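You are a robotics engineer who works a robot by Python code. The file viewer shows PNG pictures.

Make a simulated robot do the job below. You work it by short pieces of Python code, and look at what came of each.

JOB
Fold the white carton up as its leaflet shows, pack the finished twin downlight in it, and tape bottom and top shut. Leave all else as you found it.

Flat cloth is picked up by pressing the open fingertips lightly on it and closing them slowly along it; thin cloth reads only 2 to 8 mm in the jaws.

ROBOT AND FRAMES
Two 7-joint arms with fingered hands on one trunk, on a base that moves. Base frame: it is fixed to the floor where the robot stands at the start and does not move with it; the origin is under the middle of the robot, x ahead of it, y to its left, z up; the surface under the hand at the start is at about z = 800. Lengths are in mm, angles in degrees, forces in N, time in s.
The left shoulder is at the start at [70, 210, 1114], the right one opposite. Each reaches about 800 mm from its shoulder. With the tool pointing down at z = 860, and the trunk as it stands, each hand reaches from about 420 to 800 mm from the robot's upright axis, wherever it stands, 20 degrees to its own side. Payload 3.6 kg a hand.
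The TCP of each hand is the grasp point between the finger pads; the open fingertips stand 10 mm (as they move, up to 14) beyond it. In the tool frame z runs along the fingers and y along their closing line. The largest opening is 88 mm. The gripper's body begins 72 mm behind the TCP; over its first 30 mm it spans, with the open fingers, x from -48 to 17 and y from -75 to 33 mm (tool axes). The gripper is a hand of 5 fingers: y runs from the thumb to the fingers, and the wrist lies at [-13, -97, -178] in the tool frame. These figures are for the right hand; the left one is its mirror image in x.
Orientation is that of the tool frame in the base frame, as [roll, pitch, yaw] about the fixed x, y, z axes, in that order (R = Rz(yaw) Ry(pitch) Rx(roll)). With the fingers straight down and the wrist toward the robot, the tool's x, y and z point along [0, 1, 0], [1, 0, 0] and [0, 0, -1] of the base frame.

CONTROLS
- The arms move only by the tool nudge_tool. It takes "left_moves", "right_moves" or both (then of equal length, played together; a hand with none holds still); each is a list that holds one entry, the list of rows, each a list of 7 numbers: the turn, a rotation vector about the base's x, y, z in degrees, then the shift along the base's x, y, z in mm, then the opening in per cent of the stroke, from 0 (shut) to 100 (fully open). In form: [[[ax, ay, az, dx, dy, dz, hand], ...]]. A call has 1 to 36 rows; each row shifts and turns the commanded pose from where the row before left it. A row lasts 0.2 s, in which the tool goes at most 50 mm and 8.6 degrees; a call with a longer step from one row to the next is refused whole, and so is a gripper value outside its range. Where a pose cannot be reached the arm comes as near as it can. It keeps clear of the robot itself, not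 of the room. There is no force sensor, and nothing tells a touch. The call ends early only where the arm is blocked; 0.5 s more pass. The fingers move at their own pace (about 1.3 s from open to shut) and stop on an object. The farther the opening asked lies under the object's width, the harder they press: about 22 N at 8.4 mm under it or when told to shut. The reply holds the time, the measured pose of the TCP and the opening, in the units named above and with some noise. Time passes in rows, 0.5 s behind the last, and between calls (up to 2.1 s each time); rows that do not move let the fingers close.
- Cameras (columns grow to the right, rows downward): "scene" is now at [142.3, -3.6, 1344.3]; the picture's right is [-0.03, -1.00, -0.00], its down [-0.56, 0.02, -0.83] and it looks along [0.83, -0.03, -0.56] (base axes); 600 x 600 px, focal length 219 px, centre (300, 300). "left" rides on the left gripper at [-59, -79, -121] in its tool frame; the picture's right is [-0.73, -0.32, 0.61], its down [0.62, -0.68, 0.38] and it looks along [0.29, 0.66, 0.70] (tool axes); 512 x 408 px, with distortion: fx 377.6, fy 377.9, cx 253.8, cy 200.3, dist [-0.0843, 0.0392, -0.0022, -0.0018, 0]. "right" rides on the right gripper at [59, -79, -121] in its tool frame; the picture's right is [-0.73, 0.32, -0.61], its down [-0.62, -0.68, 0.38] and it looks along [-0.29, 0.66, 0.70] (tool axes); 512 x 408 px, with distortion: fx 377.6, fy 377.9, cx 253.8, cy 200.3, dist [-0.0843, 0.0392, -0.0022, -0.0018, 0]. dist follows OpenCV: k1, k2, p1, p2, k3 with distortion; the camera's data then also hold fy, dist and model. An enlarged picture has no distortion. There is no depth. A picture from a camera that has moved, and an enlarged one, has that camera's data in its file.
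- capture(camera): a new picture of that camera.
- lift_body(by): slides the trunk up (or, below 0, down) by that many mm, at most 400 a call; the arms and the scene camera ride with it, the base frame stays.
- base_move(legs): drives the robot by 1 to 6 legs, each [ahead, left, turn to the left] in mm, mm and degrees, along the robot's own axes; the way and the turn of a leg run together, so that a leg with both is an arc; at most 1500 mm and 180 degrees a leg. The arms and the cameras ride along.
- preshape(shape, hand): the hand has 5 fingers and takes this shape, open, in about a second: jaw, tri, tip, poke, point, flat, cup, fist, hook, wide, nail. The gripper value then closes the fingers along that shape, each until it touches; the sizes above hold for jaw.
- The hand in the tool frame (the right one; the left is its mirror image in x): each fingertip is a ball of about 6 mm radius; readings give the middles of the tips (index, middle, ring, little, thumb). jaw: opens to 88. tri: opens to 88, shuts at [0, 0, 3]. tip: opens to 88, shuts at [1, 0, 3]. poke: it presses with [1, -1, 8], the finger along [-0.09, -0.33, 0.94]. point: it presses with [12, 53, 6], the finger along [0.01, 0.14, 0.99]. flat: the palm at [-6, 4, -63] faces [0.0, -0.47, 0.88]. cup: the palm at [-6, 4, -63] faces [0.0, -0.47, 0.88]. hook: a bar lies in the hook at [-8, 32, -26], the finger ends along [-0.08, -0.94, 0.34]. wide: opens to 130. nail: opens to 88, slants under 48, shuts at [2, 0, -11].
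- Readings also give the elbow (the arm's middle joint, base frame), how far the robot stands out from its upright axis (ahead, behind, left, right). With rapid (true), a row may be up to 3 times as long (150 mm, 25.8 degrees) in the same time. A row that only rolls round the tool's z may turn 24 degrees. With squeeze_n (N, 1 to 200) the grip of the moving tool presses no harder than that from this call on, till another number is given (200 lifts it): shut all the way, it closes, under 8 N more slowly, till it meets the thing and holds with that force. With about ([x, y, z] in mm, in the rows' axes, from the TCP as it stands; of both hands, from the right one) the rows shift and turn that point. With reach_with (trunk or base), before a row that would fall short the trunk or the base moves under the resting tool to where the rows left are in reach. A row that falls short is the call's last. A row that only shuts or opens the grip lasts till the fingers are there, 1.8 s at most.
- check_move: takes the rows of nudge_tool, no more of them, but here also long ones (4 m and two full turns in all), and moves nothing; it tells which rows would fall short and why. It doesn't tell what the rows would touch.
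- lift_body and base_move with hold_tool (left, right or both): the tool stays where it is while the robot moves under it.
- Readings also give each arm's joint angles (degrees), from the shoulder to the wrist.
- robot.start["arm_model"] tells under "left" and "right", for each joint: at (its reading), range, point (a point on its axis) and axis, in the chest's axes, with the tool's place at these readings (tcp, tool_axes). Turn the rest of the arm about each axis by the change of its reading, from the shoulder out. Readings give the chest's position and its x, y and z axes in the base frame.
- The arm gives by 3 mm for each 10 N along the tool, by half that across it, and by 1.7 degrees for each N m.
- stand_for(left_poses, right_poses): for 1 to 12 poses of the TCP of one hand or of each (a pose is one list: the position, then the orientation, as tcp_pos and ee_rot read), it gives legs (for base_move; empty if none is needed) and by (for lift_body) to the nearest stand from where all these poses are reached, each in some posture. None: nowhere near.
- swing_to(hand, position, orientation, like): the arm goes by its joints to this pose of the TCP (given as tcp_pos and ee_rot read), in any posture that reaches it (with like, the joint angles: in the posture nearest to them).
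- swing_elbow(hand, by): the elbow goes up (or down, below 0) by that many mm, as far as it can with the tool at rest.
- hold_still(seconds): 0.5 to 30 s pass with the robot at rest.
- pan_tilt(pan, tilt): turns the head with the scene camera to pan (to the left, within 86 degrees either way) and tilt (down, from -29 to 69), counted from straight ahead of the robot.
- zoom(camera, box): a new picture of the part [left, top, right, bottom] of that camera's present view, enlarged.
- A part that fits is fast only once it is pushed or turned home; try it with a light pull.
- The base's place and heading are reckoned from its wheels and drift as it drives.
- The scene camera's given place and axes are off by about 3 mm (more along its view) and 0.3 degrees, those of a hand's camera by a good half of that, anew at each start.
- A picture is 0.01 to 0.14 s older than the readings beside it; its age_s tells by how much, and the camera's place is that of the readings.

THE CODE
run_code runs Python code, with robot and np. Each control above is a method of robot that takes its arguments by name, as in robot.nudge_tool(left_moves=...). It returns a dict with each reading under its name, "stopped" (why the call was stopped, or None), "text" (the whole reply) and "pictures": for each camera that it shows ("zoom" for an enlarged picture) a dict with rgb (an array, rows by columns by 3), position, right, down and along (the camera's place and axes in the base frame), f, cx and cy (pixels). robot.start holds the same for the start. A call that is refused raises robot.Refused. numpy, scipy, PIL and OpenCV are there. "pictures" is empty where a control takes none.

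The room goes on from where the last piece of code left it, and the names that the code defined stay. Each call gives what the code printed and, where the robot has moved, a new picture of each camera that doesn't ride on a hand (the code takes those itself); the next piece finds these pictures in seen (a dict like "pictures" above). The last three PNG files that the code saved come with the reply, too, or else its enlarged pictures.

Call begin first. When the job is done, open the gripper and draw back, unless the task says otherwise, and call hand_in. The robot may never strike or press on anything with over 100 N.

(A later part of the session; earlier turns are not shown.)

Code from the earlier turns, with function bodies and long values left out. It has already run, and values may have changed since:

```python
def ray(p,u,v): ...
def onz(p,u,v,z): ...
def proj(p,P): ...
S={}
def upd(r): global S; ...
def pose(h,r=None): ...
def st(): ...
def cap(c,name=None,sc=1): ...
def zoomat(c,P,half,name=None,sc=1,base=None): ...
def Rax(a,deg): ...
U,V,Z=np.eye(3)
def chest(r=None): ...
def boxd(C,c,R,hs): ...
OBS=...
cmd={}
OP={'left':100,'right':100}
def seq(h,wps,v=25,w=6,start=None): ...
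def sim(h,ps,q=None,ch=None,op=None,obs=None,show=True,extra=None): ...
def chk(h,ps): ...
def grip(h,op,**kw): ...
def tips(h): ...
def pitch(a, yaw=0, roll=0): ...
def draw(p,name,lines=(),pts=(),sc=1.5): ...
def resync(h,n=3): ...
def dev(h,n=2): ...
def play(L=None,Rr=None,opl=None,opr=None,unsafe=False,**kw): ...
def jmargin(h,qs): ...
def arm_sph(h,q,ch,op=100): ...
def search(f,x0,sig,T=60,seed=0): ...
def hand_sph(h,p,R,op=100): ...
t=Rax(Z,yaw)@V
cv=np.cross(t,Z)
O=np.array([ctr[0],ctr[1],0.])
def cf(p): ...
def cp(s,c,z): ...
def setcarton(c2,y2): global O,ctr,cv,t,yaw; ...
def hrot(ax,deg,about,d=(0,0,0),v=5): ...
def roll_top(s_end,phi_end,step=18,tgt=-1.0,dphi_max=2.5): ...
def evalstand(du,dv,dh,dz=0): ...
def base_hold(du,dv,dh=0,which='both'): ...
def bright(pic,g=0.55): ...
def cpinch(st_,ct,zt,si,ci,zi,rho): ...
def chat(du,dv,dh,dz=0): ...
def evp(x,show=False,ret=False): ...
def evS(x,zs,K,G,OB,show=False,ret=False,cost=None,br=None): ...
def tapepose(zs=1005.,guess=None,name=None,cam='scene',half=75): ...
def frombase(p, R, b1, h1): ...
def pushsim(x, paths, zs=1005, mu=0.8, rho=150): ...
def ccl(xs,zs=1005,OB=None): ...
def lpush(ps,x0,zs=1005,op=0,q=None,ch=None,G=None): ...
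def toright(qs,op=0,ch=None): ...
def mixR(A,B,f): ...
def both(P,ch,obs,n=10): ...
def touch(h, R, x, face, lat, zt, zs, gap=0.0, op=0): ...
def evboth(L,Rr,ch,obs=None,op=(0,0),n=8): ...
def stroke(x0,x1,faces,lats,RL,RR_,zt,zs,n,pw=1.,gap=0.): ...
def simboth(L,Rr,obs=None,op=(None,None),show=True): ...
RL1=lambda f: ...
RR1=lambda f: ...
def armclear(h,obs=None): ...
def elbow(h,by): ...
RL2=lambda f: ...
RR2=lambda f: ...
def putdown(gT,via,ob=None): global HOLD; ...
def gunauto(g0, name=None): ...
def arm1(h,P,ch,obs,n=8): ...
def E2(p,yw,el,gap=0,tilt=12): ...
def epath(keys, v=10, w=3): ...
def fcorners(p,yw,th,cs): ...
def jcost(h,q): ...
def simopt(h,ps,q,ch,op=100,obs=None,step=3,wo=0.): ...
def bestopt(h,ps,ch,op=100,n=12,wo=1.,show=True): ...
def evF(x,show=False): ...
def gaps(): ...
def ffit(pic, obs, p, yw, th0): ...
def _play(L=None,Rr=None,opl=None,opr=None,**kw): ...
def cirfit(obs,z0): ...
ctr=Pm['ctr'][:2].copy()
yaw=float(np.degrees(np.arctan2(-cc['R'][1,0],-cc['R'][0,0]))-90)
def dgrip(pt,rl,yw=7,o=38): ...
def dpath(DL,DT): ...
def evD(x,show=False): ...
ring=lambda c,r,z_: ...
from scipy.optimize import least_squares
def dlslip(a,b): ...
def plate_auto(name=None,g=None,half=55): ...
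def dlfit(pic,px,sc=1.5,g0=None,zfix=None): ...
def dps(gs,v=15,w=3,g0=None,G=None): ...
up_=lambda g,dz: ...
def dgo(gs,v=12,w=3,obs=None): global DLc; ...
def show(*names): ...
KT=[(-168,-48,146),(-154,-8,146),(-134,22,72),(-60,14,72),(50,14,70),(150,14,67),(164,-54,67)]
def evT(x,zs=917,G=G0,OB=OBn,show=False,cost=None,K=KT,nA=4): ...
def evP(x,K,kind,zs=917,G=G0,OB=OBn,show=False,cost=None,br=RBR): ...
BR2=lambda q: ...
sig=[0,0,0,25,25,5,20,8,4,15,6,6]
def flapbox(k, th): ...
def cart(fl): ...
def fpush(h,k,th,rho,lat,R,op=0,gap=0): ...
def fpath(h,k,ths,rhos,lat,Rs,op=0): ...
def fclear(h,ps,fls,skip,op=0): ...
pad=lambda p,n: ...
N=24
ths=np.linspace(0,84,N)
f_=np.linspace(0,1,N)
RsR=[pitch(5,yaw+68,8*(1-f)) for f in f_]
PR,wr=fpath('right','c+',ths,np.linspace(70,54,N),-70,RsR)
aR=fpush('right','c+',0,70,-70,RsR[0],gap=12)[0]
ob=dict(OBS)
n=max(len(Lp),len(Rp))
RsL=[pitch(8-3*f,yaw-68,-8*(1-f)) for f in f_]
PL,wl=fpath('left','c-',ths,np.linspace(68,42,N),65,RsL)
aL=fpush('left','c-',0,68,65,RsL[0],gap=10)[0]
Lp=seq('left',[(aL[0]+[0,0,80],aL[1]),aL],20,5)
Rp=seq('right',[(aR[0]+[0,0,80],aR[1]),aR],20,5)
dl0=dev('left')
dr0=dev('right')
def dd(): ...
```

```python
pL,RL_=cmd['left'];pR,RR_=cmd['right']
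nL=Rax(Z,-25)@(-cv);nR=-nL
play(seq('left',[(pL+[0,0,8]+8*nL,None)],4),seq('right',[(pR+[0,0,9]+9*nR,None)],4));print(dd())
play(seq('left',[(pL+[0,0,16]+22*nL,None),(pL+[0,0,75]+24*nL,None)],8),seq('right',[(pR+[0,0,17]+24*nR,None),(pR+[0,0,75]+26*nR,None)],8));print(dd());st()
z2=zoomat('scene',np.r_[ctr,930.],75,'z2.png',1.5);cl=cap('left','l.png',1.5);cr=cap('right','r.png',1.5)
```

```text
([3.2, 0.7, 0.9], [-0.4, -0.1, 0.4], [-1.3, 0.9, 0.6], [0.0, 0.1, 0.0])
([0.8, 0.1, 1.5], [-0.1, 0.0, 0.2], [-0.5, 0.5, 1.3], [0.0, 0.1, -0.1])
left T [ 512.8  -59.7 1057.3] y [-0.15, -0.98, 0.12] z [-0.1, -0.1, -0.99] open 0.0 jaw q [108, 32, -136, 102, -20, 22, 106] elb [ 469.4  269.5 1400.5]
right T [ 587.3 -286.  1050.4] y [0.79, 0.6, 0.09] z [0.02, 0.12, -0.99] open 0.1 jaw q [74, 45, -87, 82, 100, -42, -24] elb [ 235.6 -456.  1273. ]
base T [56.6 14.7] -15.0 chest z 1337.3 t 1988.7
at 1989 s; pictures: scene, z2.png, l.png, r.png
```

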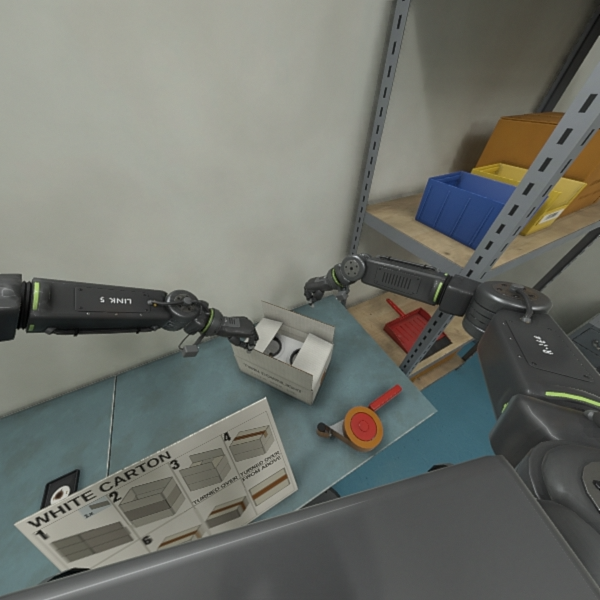

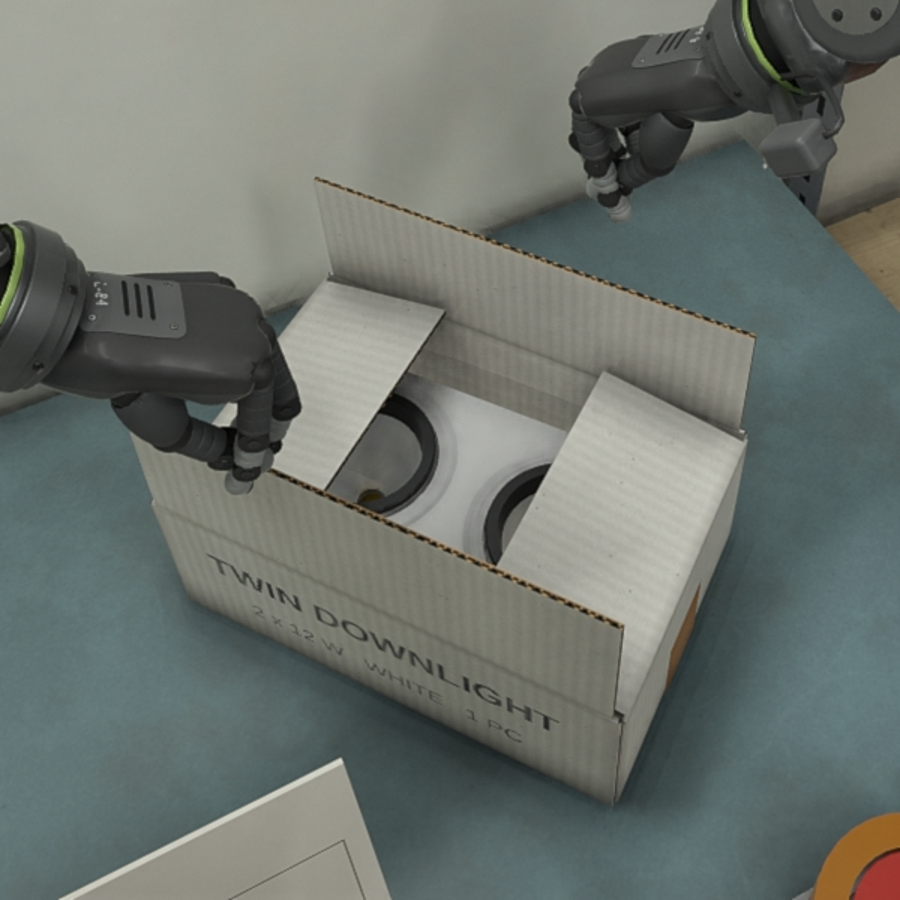

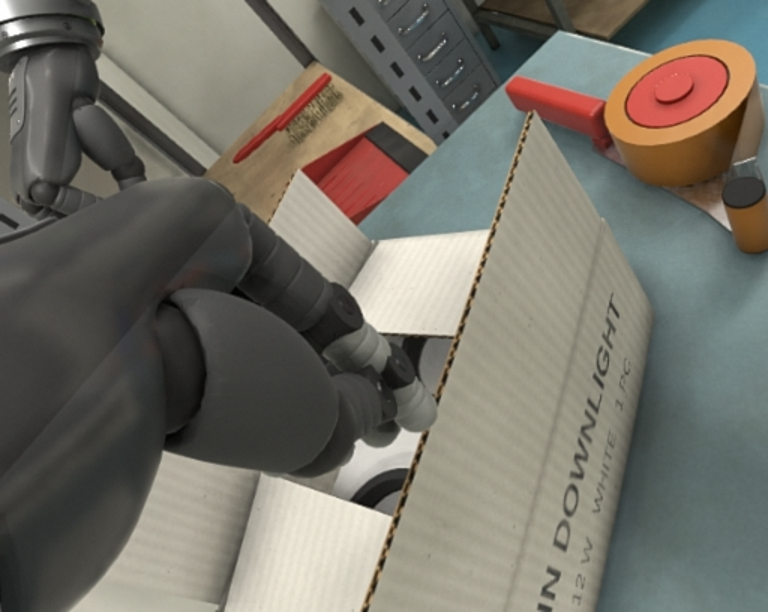

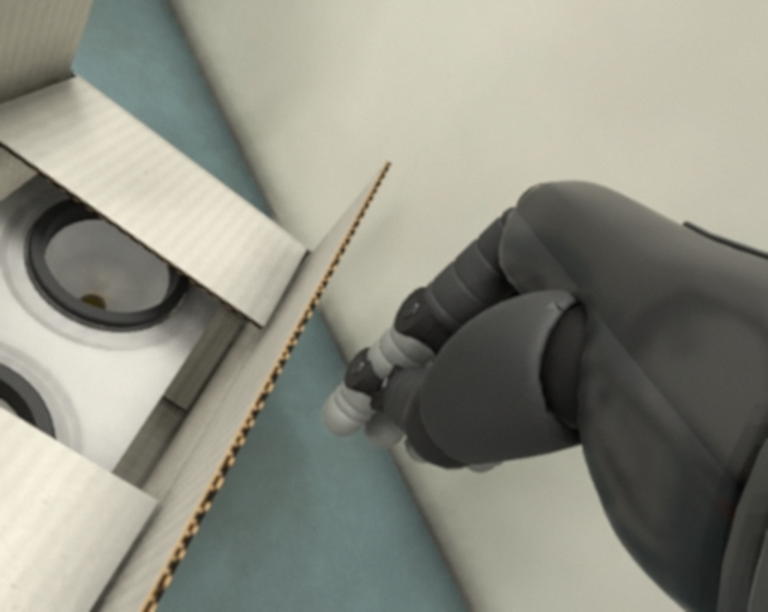

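```python
def upfit(pic,obs,x0,sc=1.5):
    # obs: ((s,c,z),u,v)
    def pts(x,L):
        tt=Rax(Z,x[2])@V;c2=np.cross(tt,Z);return np.array([np.r_[x[:2],0]+s*tt+c*c2+z*Z for s,c,z in L])
    r=least_squares(lambda x:(proj(pic,pts(x,[o[0] for o in obs]))-np.array([o[1:] for o in obs])/sc).ravel(),x0);print(r.x.round(1),(r.fun*sc).round(0));return r.x
x=upfit(z2,[((141,-89,914),152,503),((-141,-89,914),620,718),((-141,89,914),746,437),((141,89,914),329,279),((141,-89,802),188,594),((-141,-89,802),615,803)],[*ctr,-52])
setcarton(x[:2],x[2])
for px in((316,179),(756,335),(623,626)): print(cf(onz(z2,px[0]/1.5,px[1]/1.5,1004)).round(1))
for px,s in(((444,311),51),((604,373),-51)):
    o,e=ray(z2,px[0]/1.5,px[1]/1.5);lam=(84.2-(o-O)@cv)/(e@cv);print(cf(o+lam*e).round(1))
for yw in(x[2],):
    xa2,fa,n=search(lambda x:evP(x,KT[:4],'A',br=BR2),[*ctr,yw,-69,-81,-25,1350,-8,2,38,4,-12],sig,T=35);print(xa2.round(0).tolist(),fa,n);evP(xa2,KT[:4],'A',show=True,br=BR2)
    xb2,fb,n=search(lambda x:evP(x,KT[3:],'B',br=BR2),[*ctr,yw,16,-40,-15,1339,0,8,41,-70,-30],sig,T=35);print(xb2.round(0).tolist(),fb,n);evP(xb2,KT[3:],'B',show=True,br=BR2)
```

```text
[ 559.8 -174.4  -52.5] [-2. -5.  4.  2.  0.  0. -4. -4.  1.  2. -0.  2.]
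[ 133.9   88.4 1004. ]
[-135.5   90.2 1004. ]
[-135.5  -86.7 1004. ]
[ 51.2  84.2 930.8]
[-54.   84.2 930.1]
[560.0, -174.0, -52.0, -85.0, -55.0, -19.0, 1385.0, 13.0, 7.0, 3.0, 38.0, -15.0] (np.float64(32.53914364386493), (37.36905356764987, 'gun0-table')) 295
0 (95.93162280786703, 'table') [-12.0, 23.0, -19.0, 83.0, 6.0, 34.0, -13.0]
1 (115.86465119956, 'body') [-14.0, 24.0, -18.0, 93.0, 7.0, 26.0, -14.0]
2 (40.0, 'j3') [106.0, -1.0, -131.0, 85.0, 63.0, -51.0, 26.0]
3 (42.5, 'j6') [83.0, -6.0, -102.0, 59.0, 49.0, -64.0, 1.0]
L (53.070859109782546, 'other') [68.0, 16.0, -121.0, 41.0, -15.0, 10.0, 132.0]
[(37, 'gun0-table'), (40, 'R2-j3'), (42, 'R3-j6'), (53, 'L-other'), (56, 'pt'), (57, 'trunk'), (70, 'rl'), (77, 'gun1-table'), (80, 'lh-leaflet'), (96, 'R0-table')]
[560.0, -174.0, -52.0, 39.0, -87.0, 6.0, 1305.0, 29.0, -14.0, 6.0, -82.0, -18.0] (np.float64(7.450791576490686), (12.5, 'R0-j3')) 413
0 (12.5, 'j3') [132.0, 16.0, -142.0, 122.0, 69.0, -61.0, 53.0]
1 (30.0, 'j3') [119.0, 7.0, -135.0, 91.0, 80.0, -62.0, 33.0]
2 (35.0, 'j2') [101.0, -9.0, -129.0, 44.0, 89.0, -66.0, 3.0]
3 (22.5, 'j2') [82.0, -14.0, -102.0, 23.0, 58.0, -68.0, -6.0]
L (19.184204047664636, 'other') [80.0, 14.0, -114.0, 86.0, 70.0, -36.0, 62.0]
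[(12, 'R0-j3'), (15, 'base2'), (19, 'L-other'), (22, 'R3-j2'), (30, 'R1-j3'), (33, 'hc'), (35, 'R2-j2'), (39, 'tilt2'), (50, 'hand3-wall'), (57, 'gun3-wall')]
at 1989 s; pictures: none, as the robot has not moved
```

```python
play(seq('left',[(cmd['left'][0]+[0,25,25],None)],15),seq('right',[(cmd['right'][0]+[0,0,15],None)],15))
upd(robot.preshape(shape='wide',hand='right'));OP['right']=100.;print(np.round(S['right_fingertips'],1).tolist(),S['right_opening']);st()
z2=zoomat('scene',pose('right')[0]+[0,0,50],60,'z2.png',1.3)
```

```text
[[6.2, 67.6, -9.8], [-10.3, 69.4, -8.9], [-24.1, 68.0, -11.9], [-39.8, 59.9, -25.6], [-1.7, -65.3, -8.8]] 125.0
left T [ 513.9  -35.7 1081.5] y [-0.15, -0.98, 0.12] z [-0.1, -0.1, -0.99] open 0.0 jaw q [113, 36, -138, 106, -20, 24, 107] elb [ 457.6  294.  1416.8]
right T [ 587.4 -286.4 1064.7] y [0.79, 0.6, 0.09] z [0.02, 0.12, -0.99] open 125.0 wide q [75, 46, -86, 84, 100, -43, -23] elb [ 236.6 -459.7 1278.2]
base T [56.6 14.7] -15.0 chest z 1337.3 t 1990.7
at 1991 s; pictures: scene, z2.png
```

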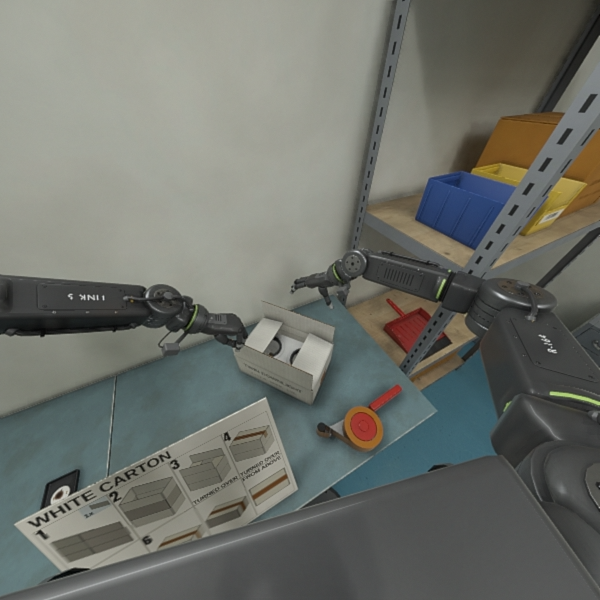

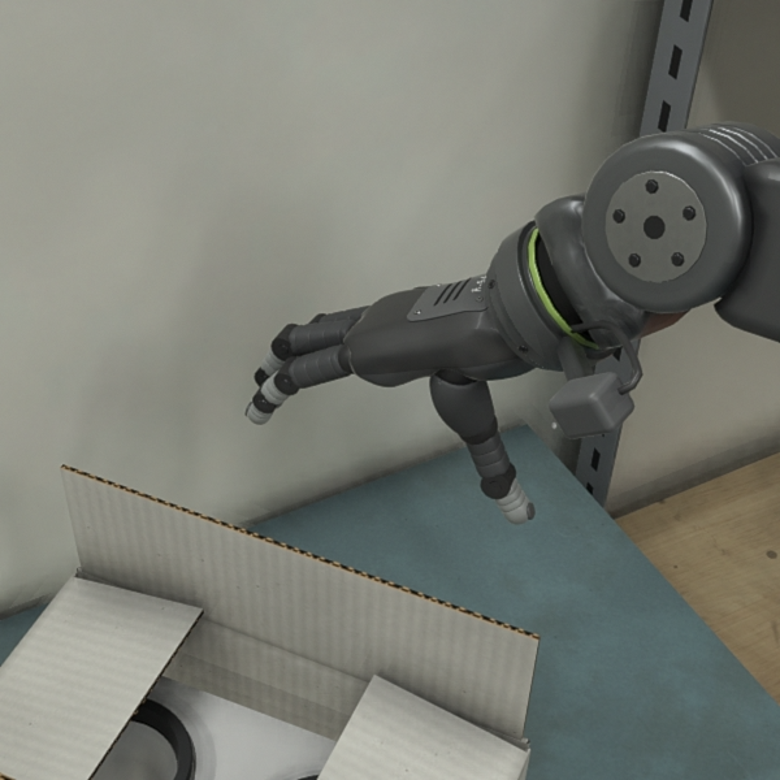

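```python
RW=pitch(0,yaw+90);hW=(cp(-2,28,902.7),RW)
Rp=seq('right',[(cp(-2,28,1050),RW),(cp(-2,28,945),RW),hW],20,5)
ob=dict(OBS);ob.update(cart({'c+':0,'c-':0}));ob.pop('dl')
qsR,_,_=sim('right',Rp,obs=ob,op=143);print(jmargin('right',qsR))
CR,rR,nR_=arm_sph('right',qsR[-1],chest(),143)
N=24;ths=np.linspace(0,84,N);f_=np.linspace(0,1,N);ch=chest()
for yw,lat,rl in((-45,70,0),(-55,70,0),(-45,90,0),(-35,70,0)):
    RsL=[pitch(8-3*f,yaw+yw,rl*(1-f)) for f in f_];PL,wl=fpath('left','c-',ths,np.linspace(68,42,N),lat,RsL)
    m=min((np.linalg.norm(hand_sph('left',*p,0)[0][:,None]-CR[None],axis=2)-hand_sph('left',*p,0)[1][:,None]-rR[None]).min() for p in PL)
    print(yw,lat,wl[::5],'mutual %.0f'%m);bestopt('left',PL,ch,op=0)
print('flap vs right hand',min((boxd(CR,*flapbox('c-',a)[0])-rR).min() for a in range(0,91,5)))
```

```text
right 14 rows; unreachable [] 0 | clear {'shelf': (64, 'fa0', 0), 'fc+': (10, 'k2', 11), 'fc-': (32, 'cam', 13), 'w3': (15, 'l', 13)} | q [65, 30, -99, 75, 75, -27, -4]
(39, 6)
-45 70 ['l', 'l', 'r', 'r', 'm'] mutual 38
   left (86, [], 0, (43, 7), 'leaflet', (93, 'cam', 0)) [68, 45, -94, 94, -73, 37, 129]
   left (84, [], 0, (42, 6), 'leaflet', (93, 'cam', 0)) [68, 45, -94, 94, 107, -37, -51]
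-55 70 ['l', 'l', 'l', 'r', 'r'] mutual 37
   left (74, [], 0, (37, 6), 'leaflet', (110, 'cam', 0)) [69, 42, -94, 90, -64, 44, 114]
   left (66, [], 0, (33, 6), 'leaflet', (107, 'elbow', 23)) [69, 42, -94, 90, 116, -44, -66]
-45 90 ['l', 'l', 'r', 'r', 'm'] mutual 49
   left (84, [], 0, (42, 6), 'leaflet', (108, 'cam', 0)) [69, 45, -94, 91, -68, 38, 123]
   left (80, [], 0, (40, 6), 'leaflet', (108, 'cam', 0)) [67, 45, -92, 91, 111, -39, -56]
-35 70 ['l', 'l', 'r', 'r', 'm'] mutual 40
   left (79, [], 0, (45, 4), 'leaflet', (79, 'cam', 0)) [64, 46, -90, 99, 91, -33, -31]
   left (46, [], 0, (23, 7), 'leaflet', (79, 'cam', 0)) [67, 46, -94, 99, -87, 31, 149]
flap vs right hand 13.578508086159985
at 1991 s; pictures: none, as the robot has not moved
```

```python
elbow('left',-110);resync('left')
RsL=[pitch(8-3*f,yaw-50,0) for f in f_];PL,wl=fpath('left','c-',ths,np.linspace(68,42,N),75,RsL);aL=fpush('left','c-',0,68,75,RsL[0],gap=10)[0]
play(None,seq('right',[(cp(-2,28,1050),RW),(cp(-2,28,945),RW)],20,5));dr0=dev('right');print(armclear('right'))
play(None,seq('right',[hW],6));print(cf(dev('right')[0]-dr0[0]+O).round(1),[cf(p).round(0).tolist() for p in tips('right')])
Lp=seq('left',[(aL[0]+[0,0,80],aL[1]),aL],20,5);sim('left',Lp,obs=ob);print(chk('left',Lp+PL)[:60])
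play(Lp);st();print(armclear('left'))
z2=zoomat('scene',np.r_[ctr,950.],85,'z2.png',1.5);cr=cap('right','r.png',1.5)
```

```text
left q [82, 48, -97, 106, -68, 44, 141] {}
 off right [-2.1  1.2 -0.8] [-0.2  0.2 -0. ]
{}
[0.5 1.6 1.4] [[68.0, 22.0, 916.0], [69.0, 36.0, 915.0], [69.0, 52.0, 917.0], [61.0, 65.0, 934.0], [-74.0, 28.0, 916.0]]
left 6 rows; unreachable [] 0 | clear {'fc-': (10, 'l', 5)} | q [70, 46, -96, 94, -65, 39, 120]
every row is in reach
left fingertips at the last pose, as n
left T [536.6 -20.8 985.7] y [-0.21, -0.97, 0.14] z [-0.03, -0.13, -0.99] open 0.0 jaw q [70, 46, -96, 95, -66, 39, 121] elb [ 438.   334.1 1253.3]
right T [ 574.5 -197.3  903.5] y [0.79, 0.61, -0.0] z [0.0, -0.0, -1.0] open 129.8 wide q [65, 31, -98, 77, 73, -29, -1] elb [ 275.1 -400.3 1207.5]
base T [56.6 14.7] -15.0 chest z 1333.3 t 2003.5
{}
at 2003 s; pictures: scene, z2.png, r.png
```

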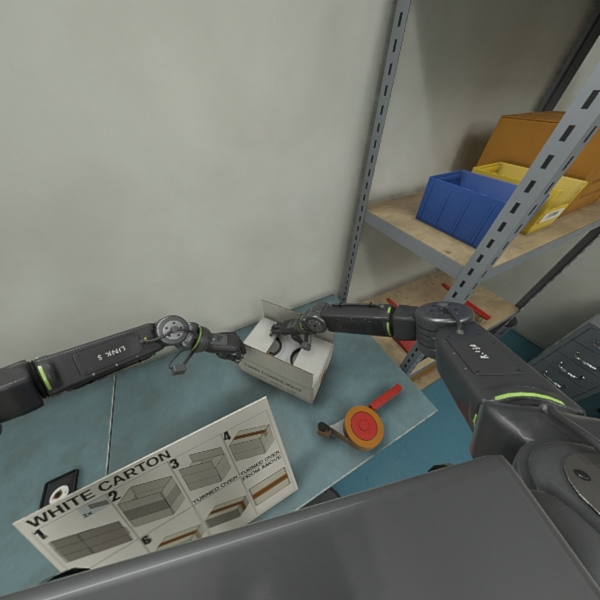

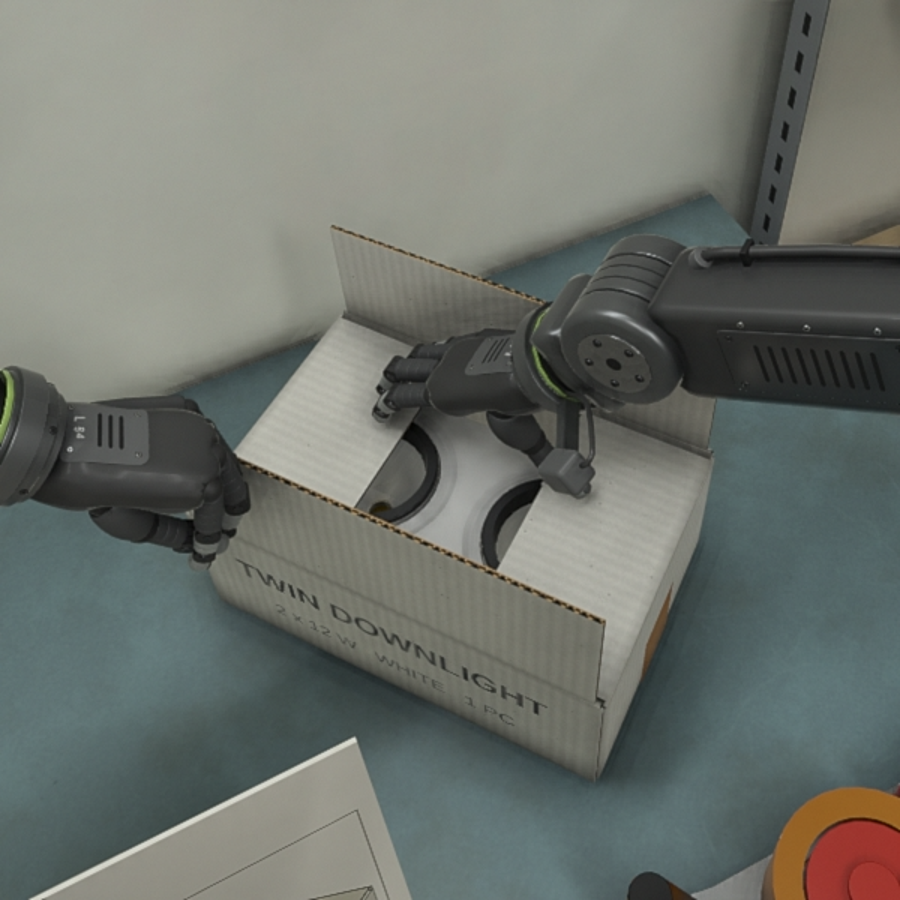

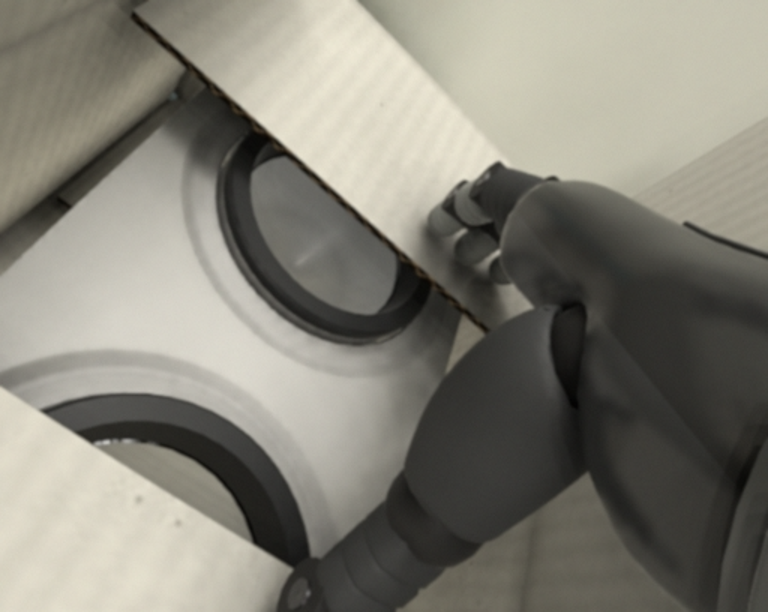

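```python
for dz in(7,4,2,2,2):
    play(None,[(cmd['right'][0]-dz*Z,RW)]);d=cf(dev('right')[0]-dr0[0]+O);print(d.round(1),[cf(p).round(0).tolist() for p in tips('right')[[0,1,4]]])
    if d[2]>2.6: break
dl0=dev('left');dr0=dev('right')
play(seq('left',[PL[0]],6)+PL[1:5]);print(dd())
play(PL[5:9]);print(dd())
z2=zoomat('scene',np.r_[ctr,950.],85,'z2.png',1.5)
```

```text
[0.5 2.  1.7] [[68.0, 23.0, 909.0], [69.0, 36.0, 907.0], [-74.0, 28.0, 910.0]]
[0.9 2.6 1.3] [[68.0, 23.0, 905.0], [68.0, 37.0, 903.0], [-73.0, 29.0, 905.0]]
 off right [-0.6 -0.8  2.5] [-0.2 -0.2  0.1]
[-0.2  2.3  3.2] [[67.0, 23.0, 905.0], [68.0, 37.0, 903.0], [-74.0, 28.0, 906.0]]
([0.0, 0.1, 1.6], [-0.1, 0.0, 0.1], [0.4, -0.9, 0.4], [0.0, 0.0, -0.1])
([1.7, -0.5, 1.6], [-0.4, -0.1, 0.3], [0.6, -0.5, 0.5], [0.2, 0.1, -0.3])
at 2018 s; pictures: scene, z2.png
```

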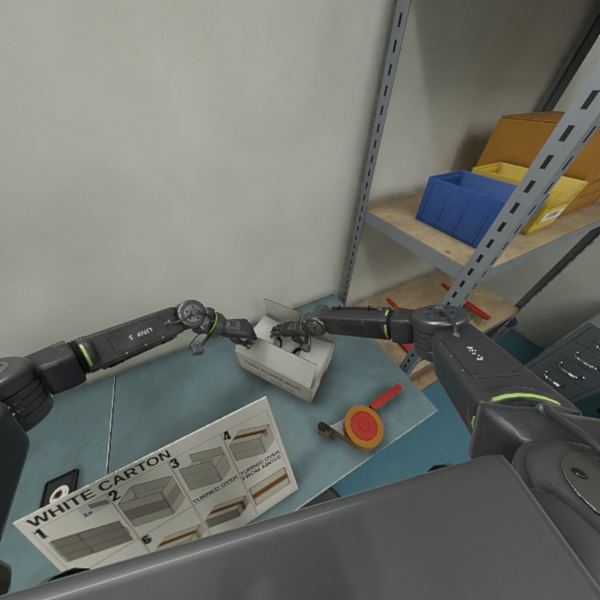

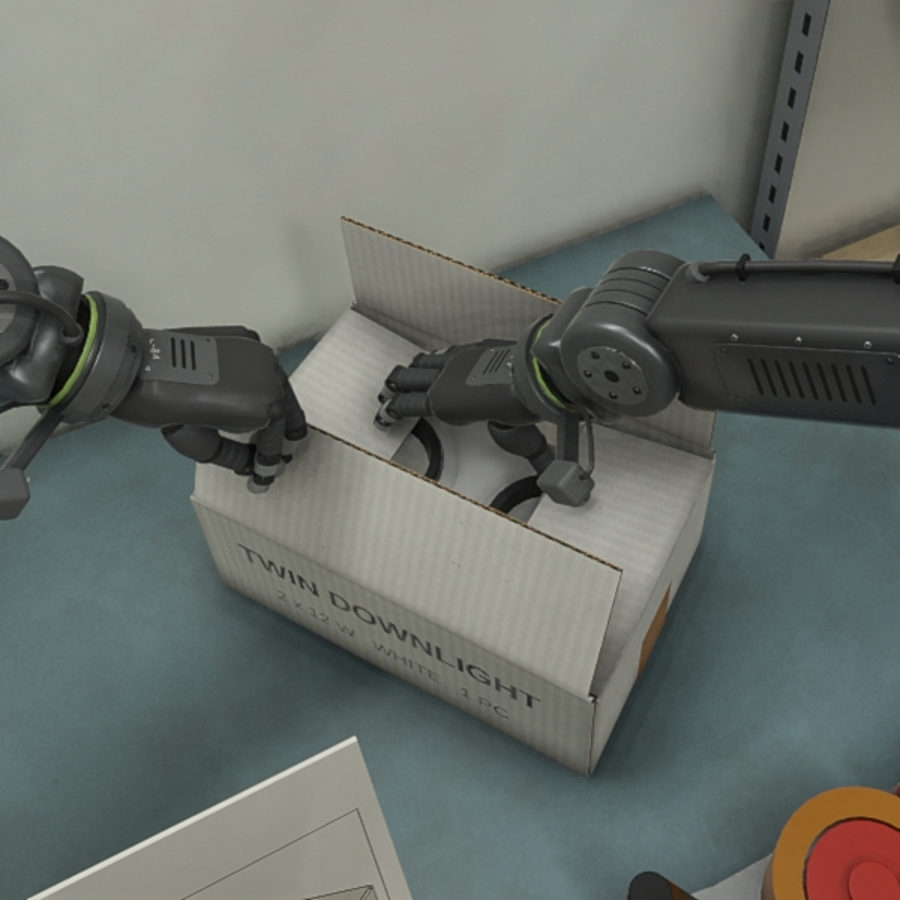

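```python
play(PL[9:14]);print(dd())
play(PL[14:19]);print(dd())
z1=zoomat('scene',np.r_[ctr,950.],85,'z1.png',1.3)
play(PL[19:]);print(dd(),[cf(p).round(0).tolist() for p in tips('left')],armclear('left'))
z2=zoomat('scene',np.r_[ctr,950.],85,'z2.png',1.5);cl=cap('left','l.png',1.5)
```

```text
off left [1.3 0.4 2.9] [-0.3 -0.3  0.1]
([1.9, 1.1, 3.2], [-0.4, -0.2, -0.0], [0.4, -1.0, 0.3], [0.1, 0.1, -0.2])
 off left [ 0.2 -0.8  4.4] [-0.3 -0.3  0.2]
([0.3, 1.1, 4.5], [-0.4, -0.3, -0.0], [0.1, 0.3, -0.6], [0.1, -0.1, 0.0])
 off left [ 1.  -1.1  4. ] [-0.4 -0.2  0.1]
([0.9, 1.7, 4.3], [-0.5, -0.2, -0.0], [-0.1, 0.1, -1.0], [0.1, -0.0, 0.0]) [[74.0, -52.0, 935.0], [80.0, -39.0, 934.0], [89.0, -28.0, 937.0], [95.0, -17.0, 946.0], [70.0, -41.0, 939.0]] {}
at 2029 s; pictures: scene, z1.png, z2.png, l.png
```

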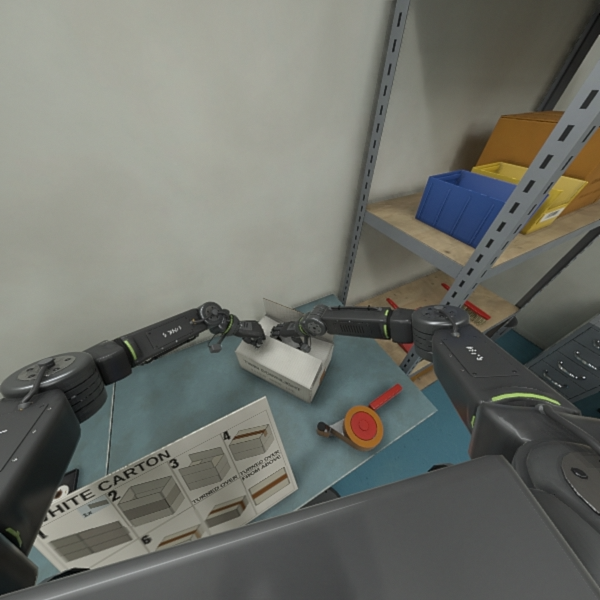

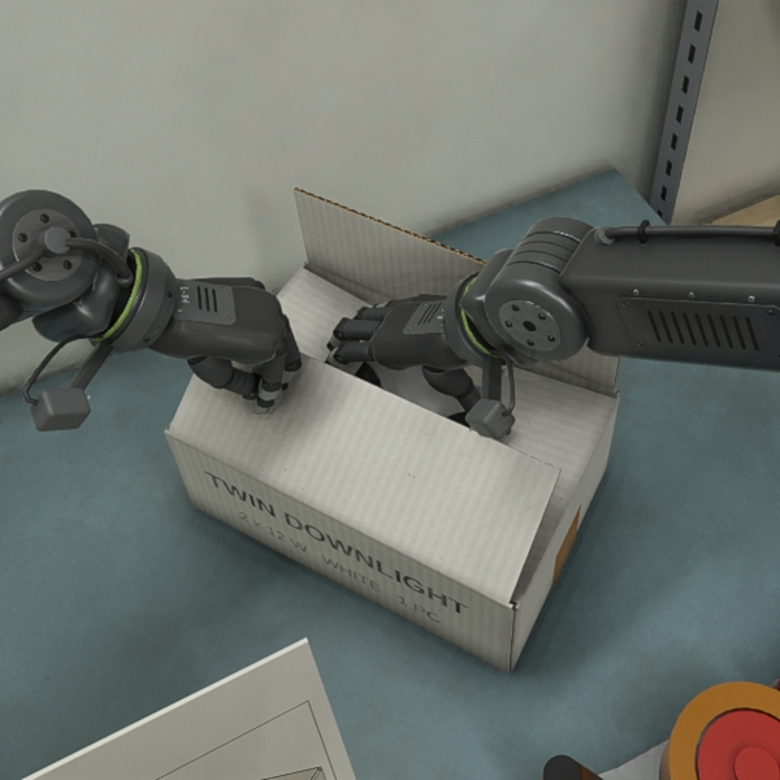

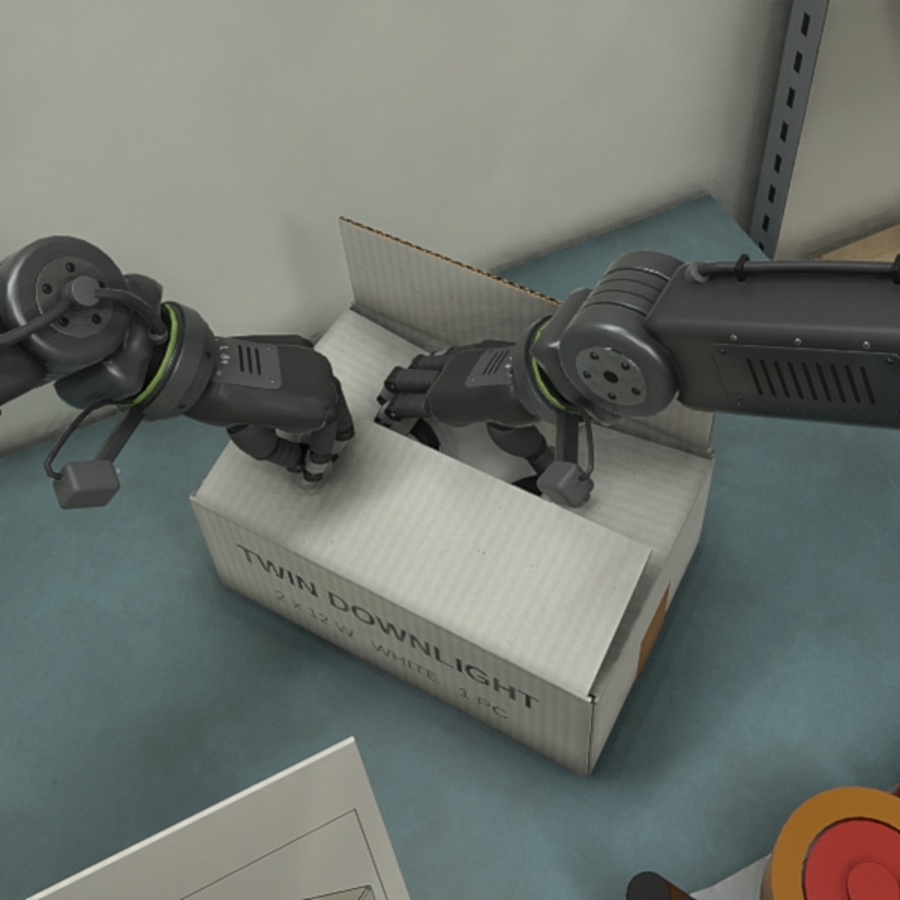

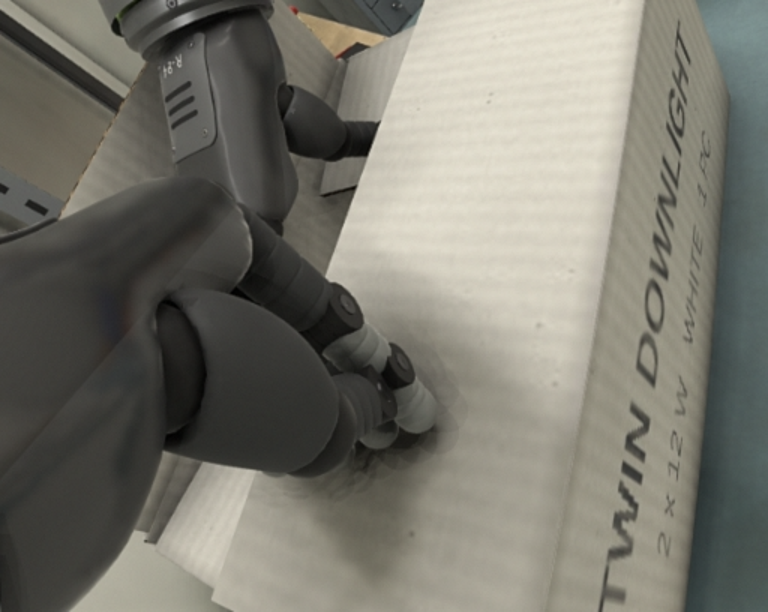

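```python
for i in range(6):
    play([(cmd['left'][0]-2.5*Z,cmd['left'][1])]);d=cf(dev('left',3)[0]-dl0[0]+O);zt=tips('left')[:2,2].min();print(d.round(1),round(zt,1))
    if d[2]>6.2 or zt<923: break
z2=zoomat('scene',np.r_[ctr,950.],85,'z2.png',1.5)
```

```text
off left [ 1.2 -2.3  3.2] [-0.3 -0.2  0.1]
[0.1 2.9 3.3] 930.7
 off left [ 1.3 -1.9  2.9] [-0.2 -0.2  0.1]
[0.4 2.6 3.3] 928.2
 off left [ 0.7 -0.3  4. ] [-0.2 -0.2  0.1]
[1.  1.2 4.3] 926.7
 off left [-0.4 -1.6  4. ] [-0.2 -0.2  0.1]
[-0.6  1.5  4.5] 924.5
 off left [ 0.5 -1.9  3.7] [-0.2 -0.2  0.1]
[-0.1  2.2  4.1] 921.5
at 2040 s; pictures: scene, z2.png
```

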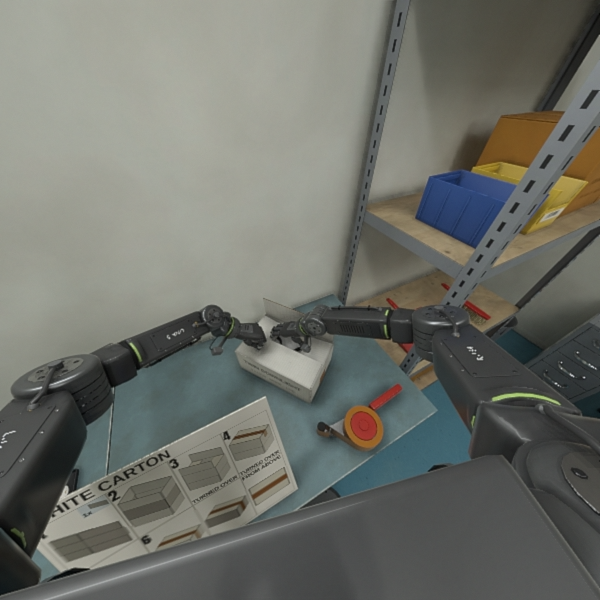

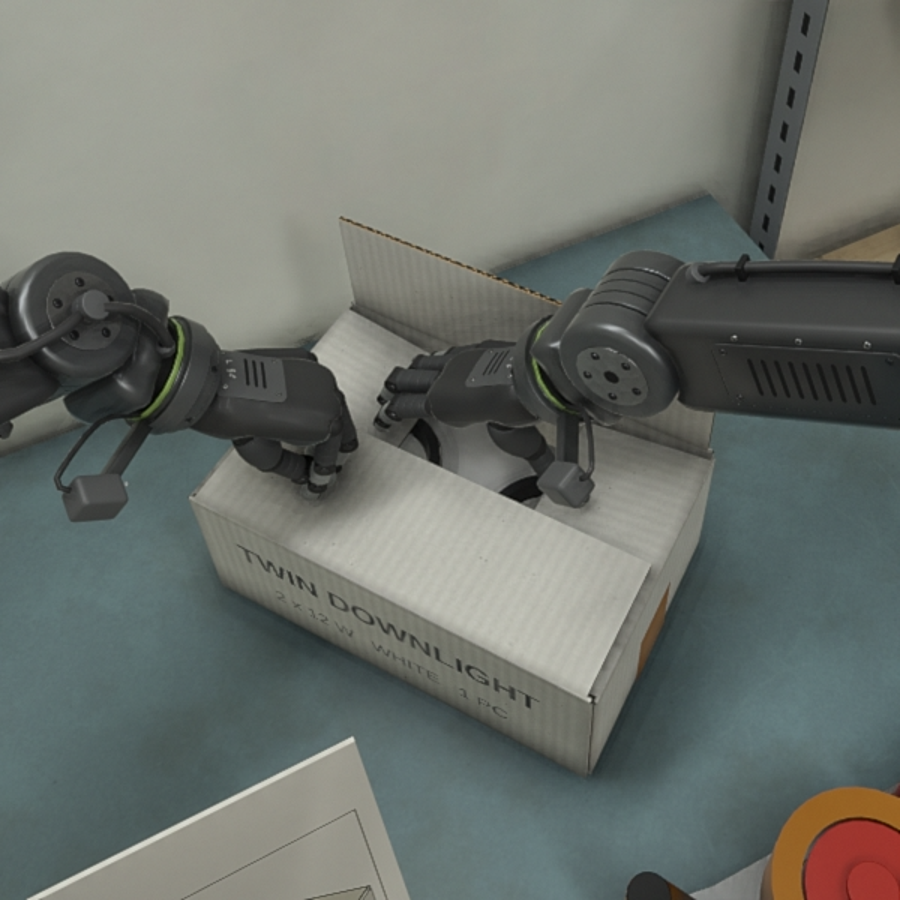

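```python
x=upfit(z2,[((141,-89,914),191,497),((-141,-89,914),595,699),((-141,89,914),713,457),((141,89,914),352,305),((141,-89,802),221,584),((-141,-89,802),591,774)],[*ctr,-52])
setcarton(x[:2],x[2])
def onS(pic,px,s,sc=1.5):
    o,e=ray(pic,px[0]/sc,px[1]/sc);lam=(s-(o-O)@t)/(e@t);return cf(o+lam*e).round(1)
print(onz(z2,650/1.5,566/1.5,917),cf(onz(z2,650/1.5,566/1.5,917)),onS(z2,(650,566),-136))
for px in((650,566),(500,494),(440,466),(360,430)): print([cf(onz(z2,px[0]/1.5,px[1]/1.5,zz)).round(0).tolist() for zz in(917,927)])
draw(z2,'d.png',[np.array([cp(136,-89,917),cp(136,0,917),cp(-136,0,917),cp(-136,-89,917),cp(136,-89,917)])],sc=1.5)
```

```text
[ 563.9 -177.9  -54.2] [-2. -2.  2.  2.  2. -1. -4. -1.  2. -2. -1.  2.]
[ 452.3 -254.2  917. ] [-135.2   -3.3  917. ] [-136.    -6.2  922.5]
[[-135.0, -3.0, 917.0], [-137.0, -9.0, 927.0]]
[[-33.0, -1.0, 917.0], [-36.0, -6.0, 927.0]]
[[11.0, -0.0, 917.0], [7.0, -6.0, 927.0]]
[[71.0, -1.0, 917.0], [67.0, -6.0, 927.0]]
at 2040 s; pictures: d.png
```

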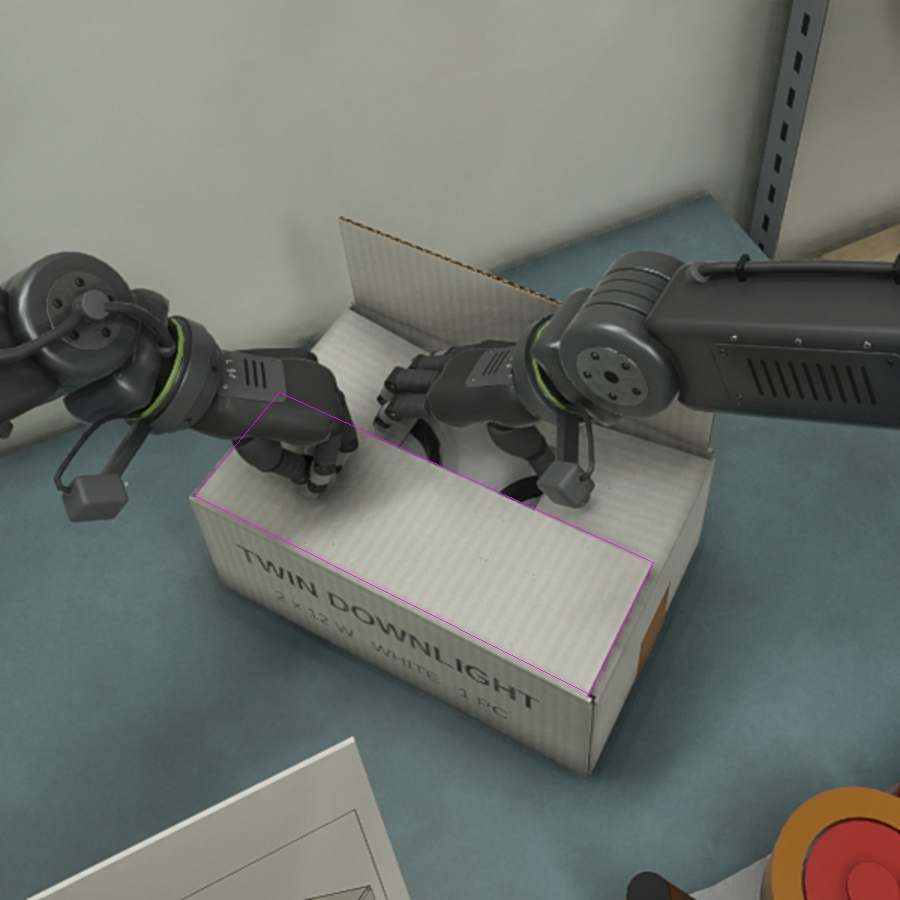

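```python
p0=cmd['right'][0]
play(None,seq('right',[(p0+[0,0,30],None)],6));play(None,seq('right',[(p0+[0,0,155],None)],20));print(armclear('right'),dev('left'))
upd(robot.preshape(shape='jaw',hand='right'));OP['right']=100.;grip('right',0);print(np.round(S['right_fingertips']).tolist())
N=24;ths=np.linspace(0,82,N);f_=np.linspace(0,1,N)
RsR=[pitch(5,yaw+80,8*(1-f)) for f in f_];PR,wr=fpath('right','c+',ths,np.linspace(72,60,N),-55,RsR);print(wr[::4],cf(PR[-1][0]))
aR=fpush('right','c+',0,72,-55,RsR[0],gap=12)[0]
ob=dict(OBS);ob.update(cart({'c+':0,'c-':90}))
Rp=seq('right',[(aR[0]+[0,0,70],aR[1]),aR],20,5);sim('right',Rp,obs=ob);simboth([cmd['left']],Rp+PR);print(chk('right',Rp+PR)[:50])
z2=zoomat('scene',np.r_[ctr,950.],85,'z2.png',1.5)
```

```text
{} (array([ 0.4, -2.1,  3.5]), array([-0.1, -0.2,  0.1]))
[[5.0, 0.0, 3.0], [-9.0, 1.0, 3.0], [-22.0, 3.0, -0.0], [-35.0, 4.0, -10.0], [-1.0, -2.0, 2.0]]
['i', 'i', 'i', 'i', 'i', 'i'] [-55.3  29.1 934.4]
right 10 rows; unreachable [] 0 | clear {'shelf': (60, 'fa0', 5), 'fc+': (12, 'i', 8)} | q [68, 45, -89, 79, 95, -33, -14]
left 1 rows; unreachable [] 0 | clear {} | q [65, 24, -93, 62, -62, 45, 109]
right 34 rows; unreachable [] 0 | clear {'shelf': (60, 'fa0', 5)} | q [61, 44, -92, 95, 46, -31, 28]
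  jm (36, 6) (39, 6) mutual (97, 'k1', 'i')
every row is in reach
right fingertips at the last
at 2049 s; pictures: scene, z2.png
```

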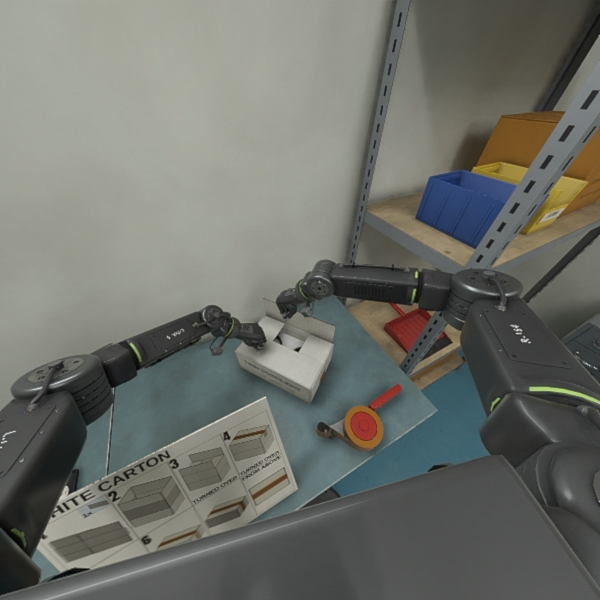

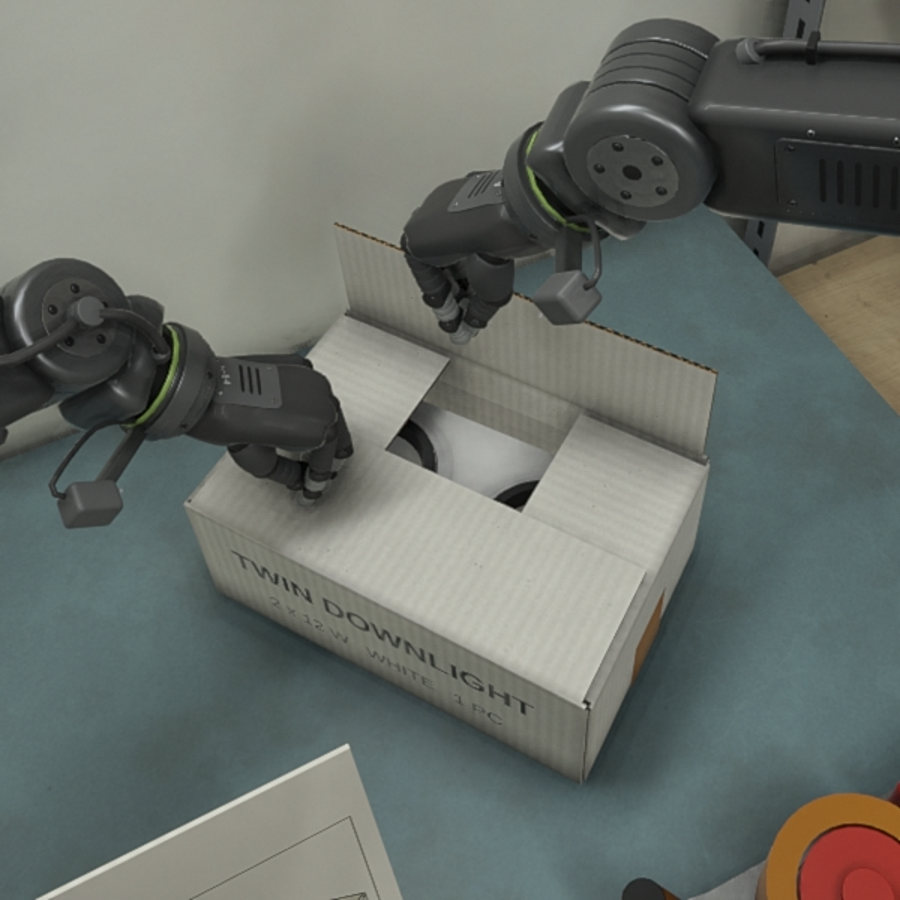

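```python
C,r,nm=hand_sph('left',*pose('left'),0)
D=np.array([boxd(C,*flapbox('c+',a)[0])-r for a in range(0,92,3)]);i,j=np.unravel_index(D.argmin(),D.shape);print(D.min(),nm[j],3*i)
if D.min()<8:
    p,R=cmd['left'];R2=Rax(t,-12 if (Rax(t,-12)@Z)@cv<0 else 12)@R
    C,r,nm=hand_sph('left',pose('left')[0],R2,0);D=np.array([boxd(C,*flapbox('c+',a)[0])-r for a in range(0,92,3)]);print('leaned',D.min(),[cf(c).round(0).tolist() for c in C[:5]])
    sim('left',[(p,R2)])
```

```text
16.318815045666756 l 78
at 2049 s; pictures: none, as the robot has not moved
```

```python
play(None,Rp[:-4]);print(armclear('right'));play(None,seq('right',[aR],20,5));dl0=dev('left');dr0=dev('right',3)
play(None,seq('right',[PR[0]],6)+PR[1:5]);print(dd())
play(None,PR[5:9]);d=dd();print(d)
z1=zoomat('scene',np.r_[ctr,950.],85,'z1.png',1.3)
if np.linalg.norm(d[2])<5:
    play(None,PR[9:15]);d=dd();print(d)
    if np.linalg.norm(d[2])<6: play(None,PR[15:]);print(dd(),[cf(p).round(0).tolist() for p in tips('right')])
z2=zoomat('scene',np.r_[ctr,950.],85,'z2.png',1.5)
```

```text
{'shelf': (60, 'fa0')}
 off right [-0.7 -2.9  0.1] [0.  0.2 0.2]
([-1.0, -0.0, -0.2], [0.0, 0.1, -0.1], [-1.3, 2.6, 1.4], [-0.0, -0.0, 0.0])
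 off right [-0.6 -3.2  2.7] [-0.3 -0.3  0.3]
([0.9, -0.6, 0.2], [0.0, 0.1, -0.1], [-1.3, 2.5, 3.9], [-0.3, -0.3, 0.1])
 off right [-0.3 -1.6  3.5] [ 0.1 -0.  -0. ]
([1.0, -0.8, 0.3], [-0.2, 0.0, 0.1], [0.1, 1.3, 4.5], [0.1, -0.2, -0.2])
 off right [-0.4  1.1  3.1] [-0.1 -0.  -0.1]
([1.1, -0.9, 0.4], [-0.2, 0.0, 0.1], [1.3, -0.4, 4.2], [-0.2, -0.1, -0.2]) [[-58.0, 22.0, 936.0], [-55.0, 39.0, 935.0], [-58.0, 51.0, 937.0], [-58.0, 63.0, 948.0], [-48.0, 31.0, 941.0]]
at 2070 s; pictures: scene, z1.png, z2.png
```

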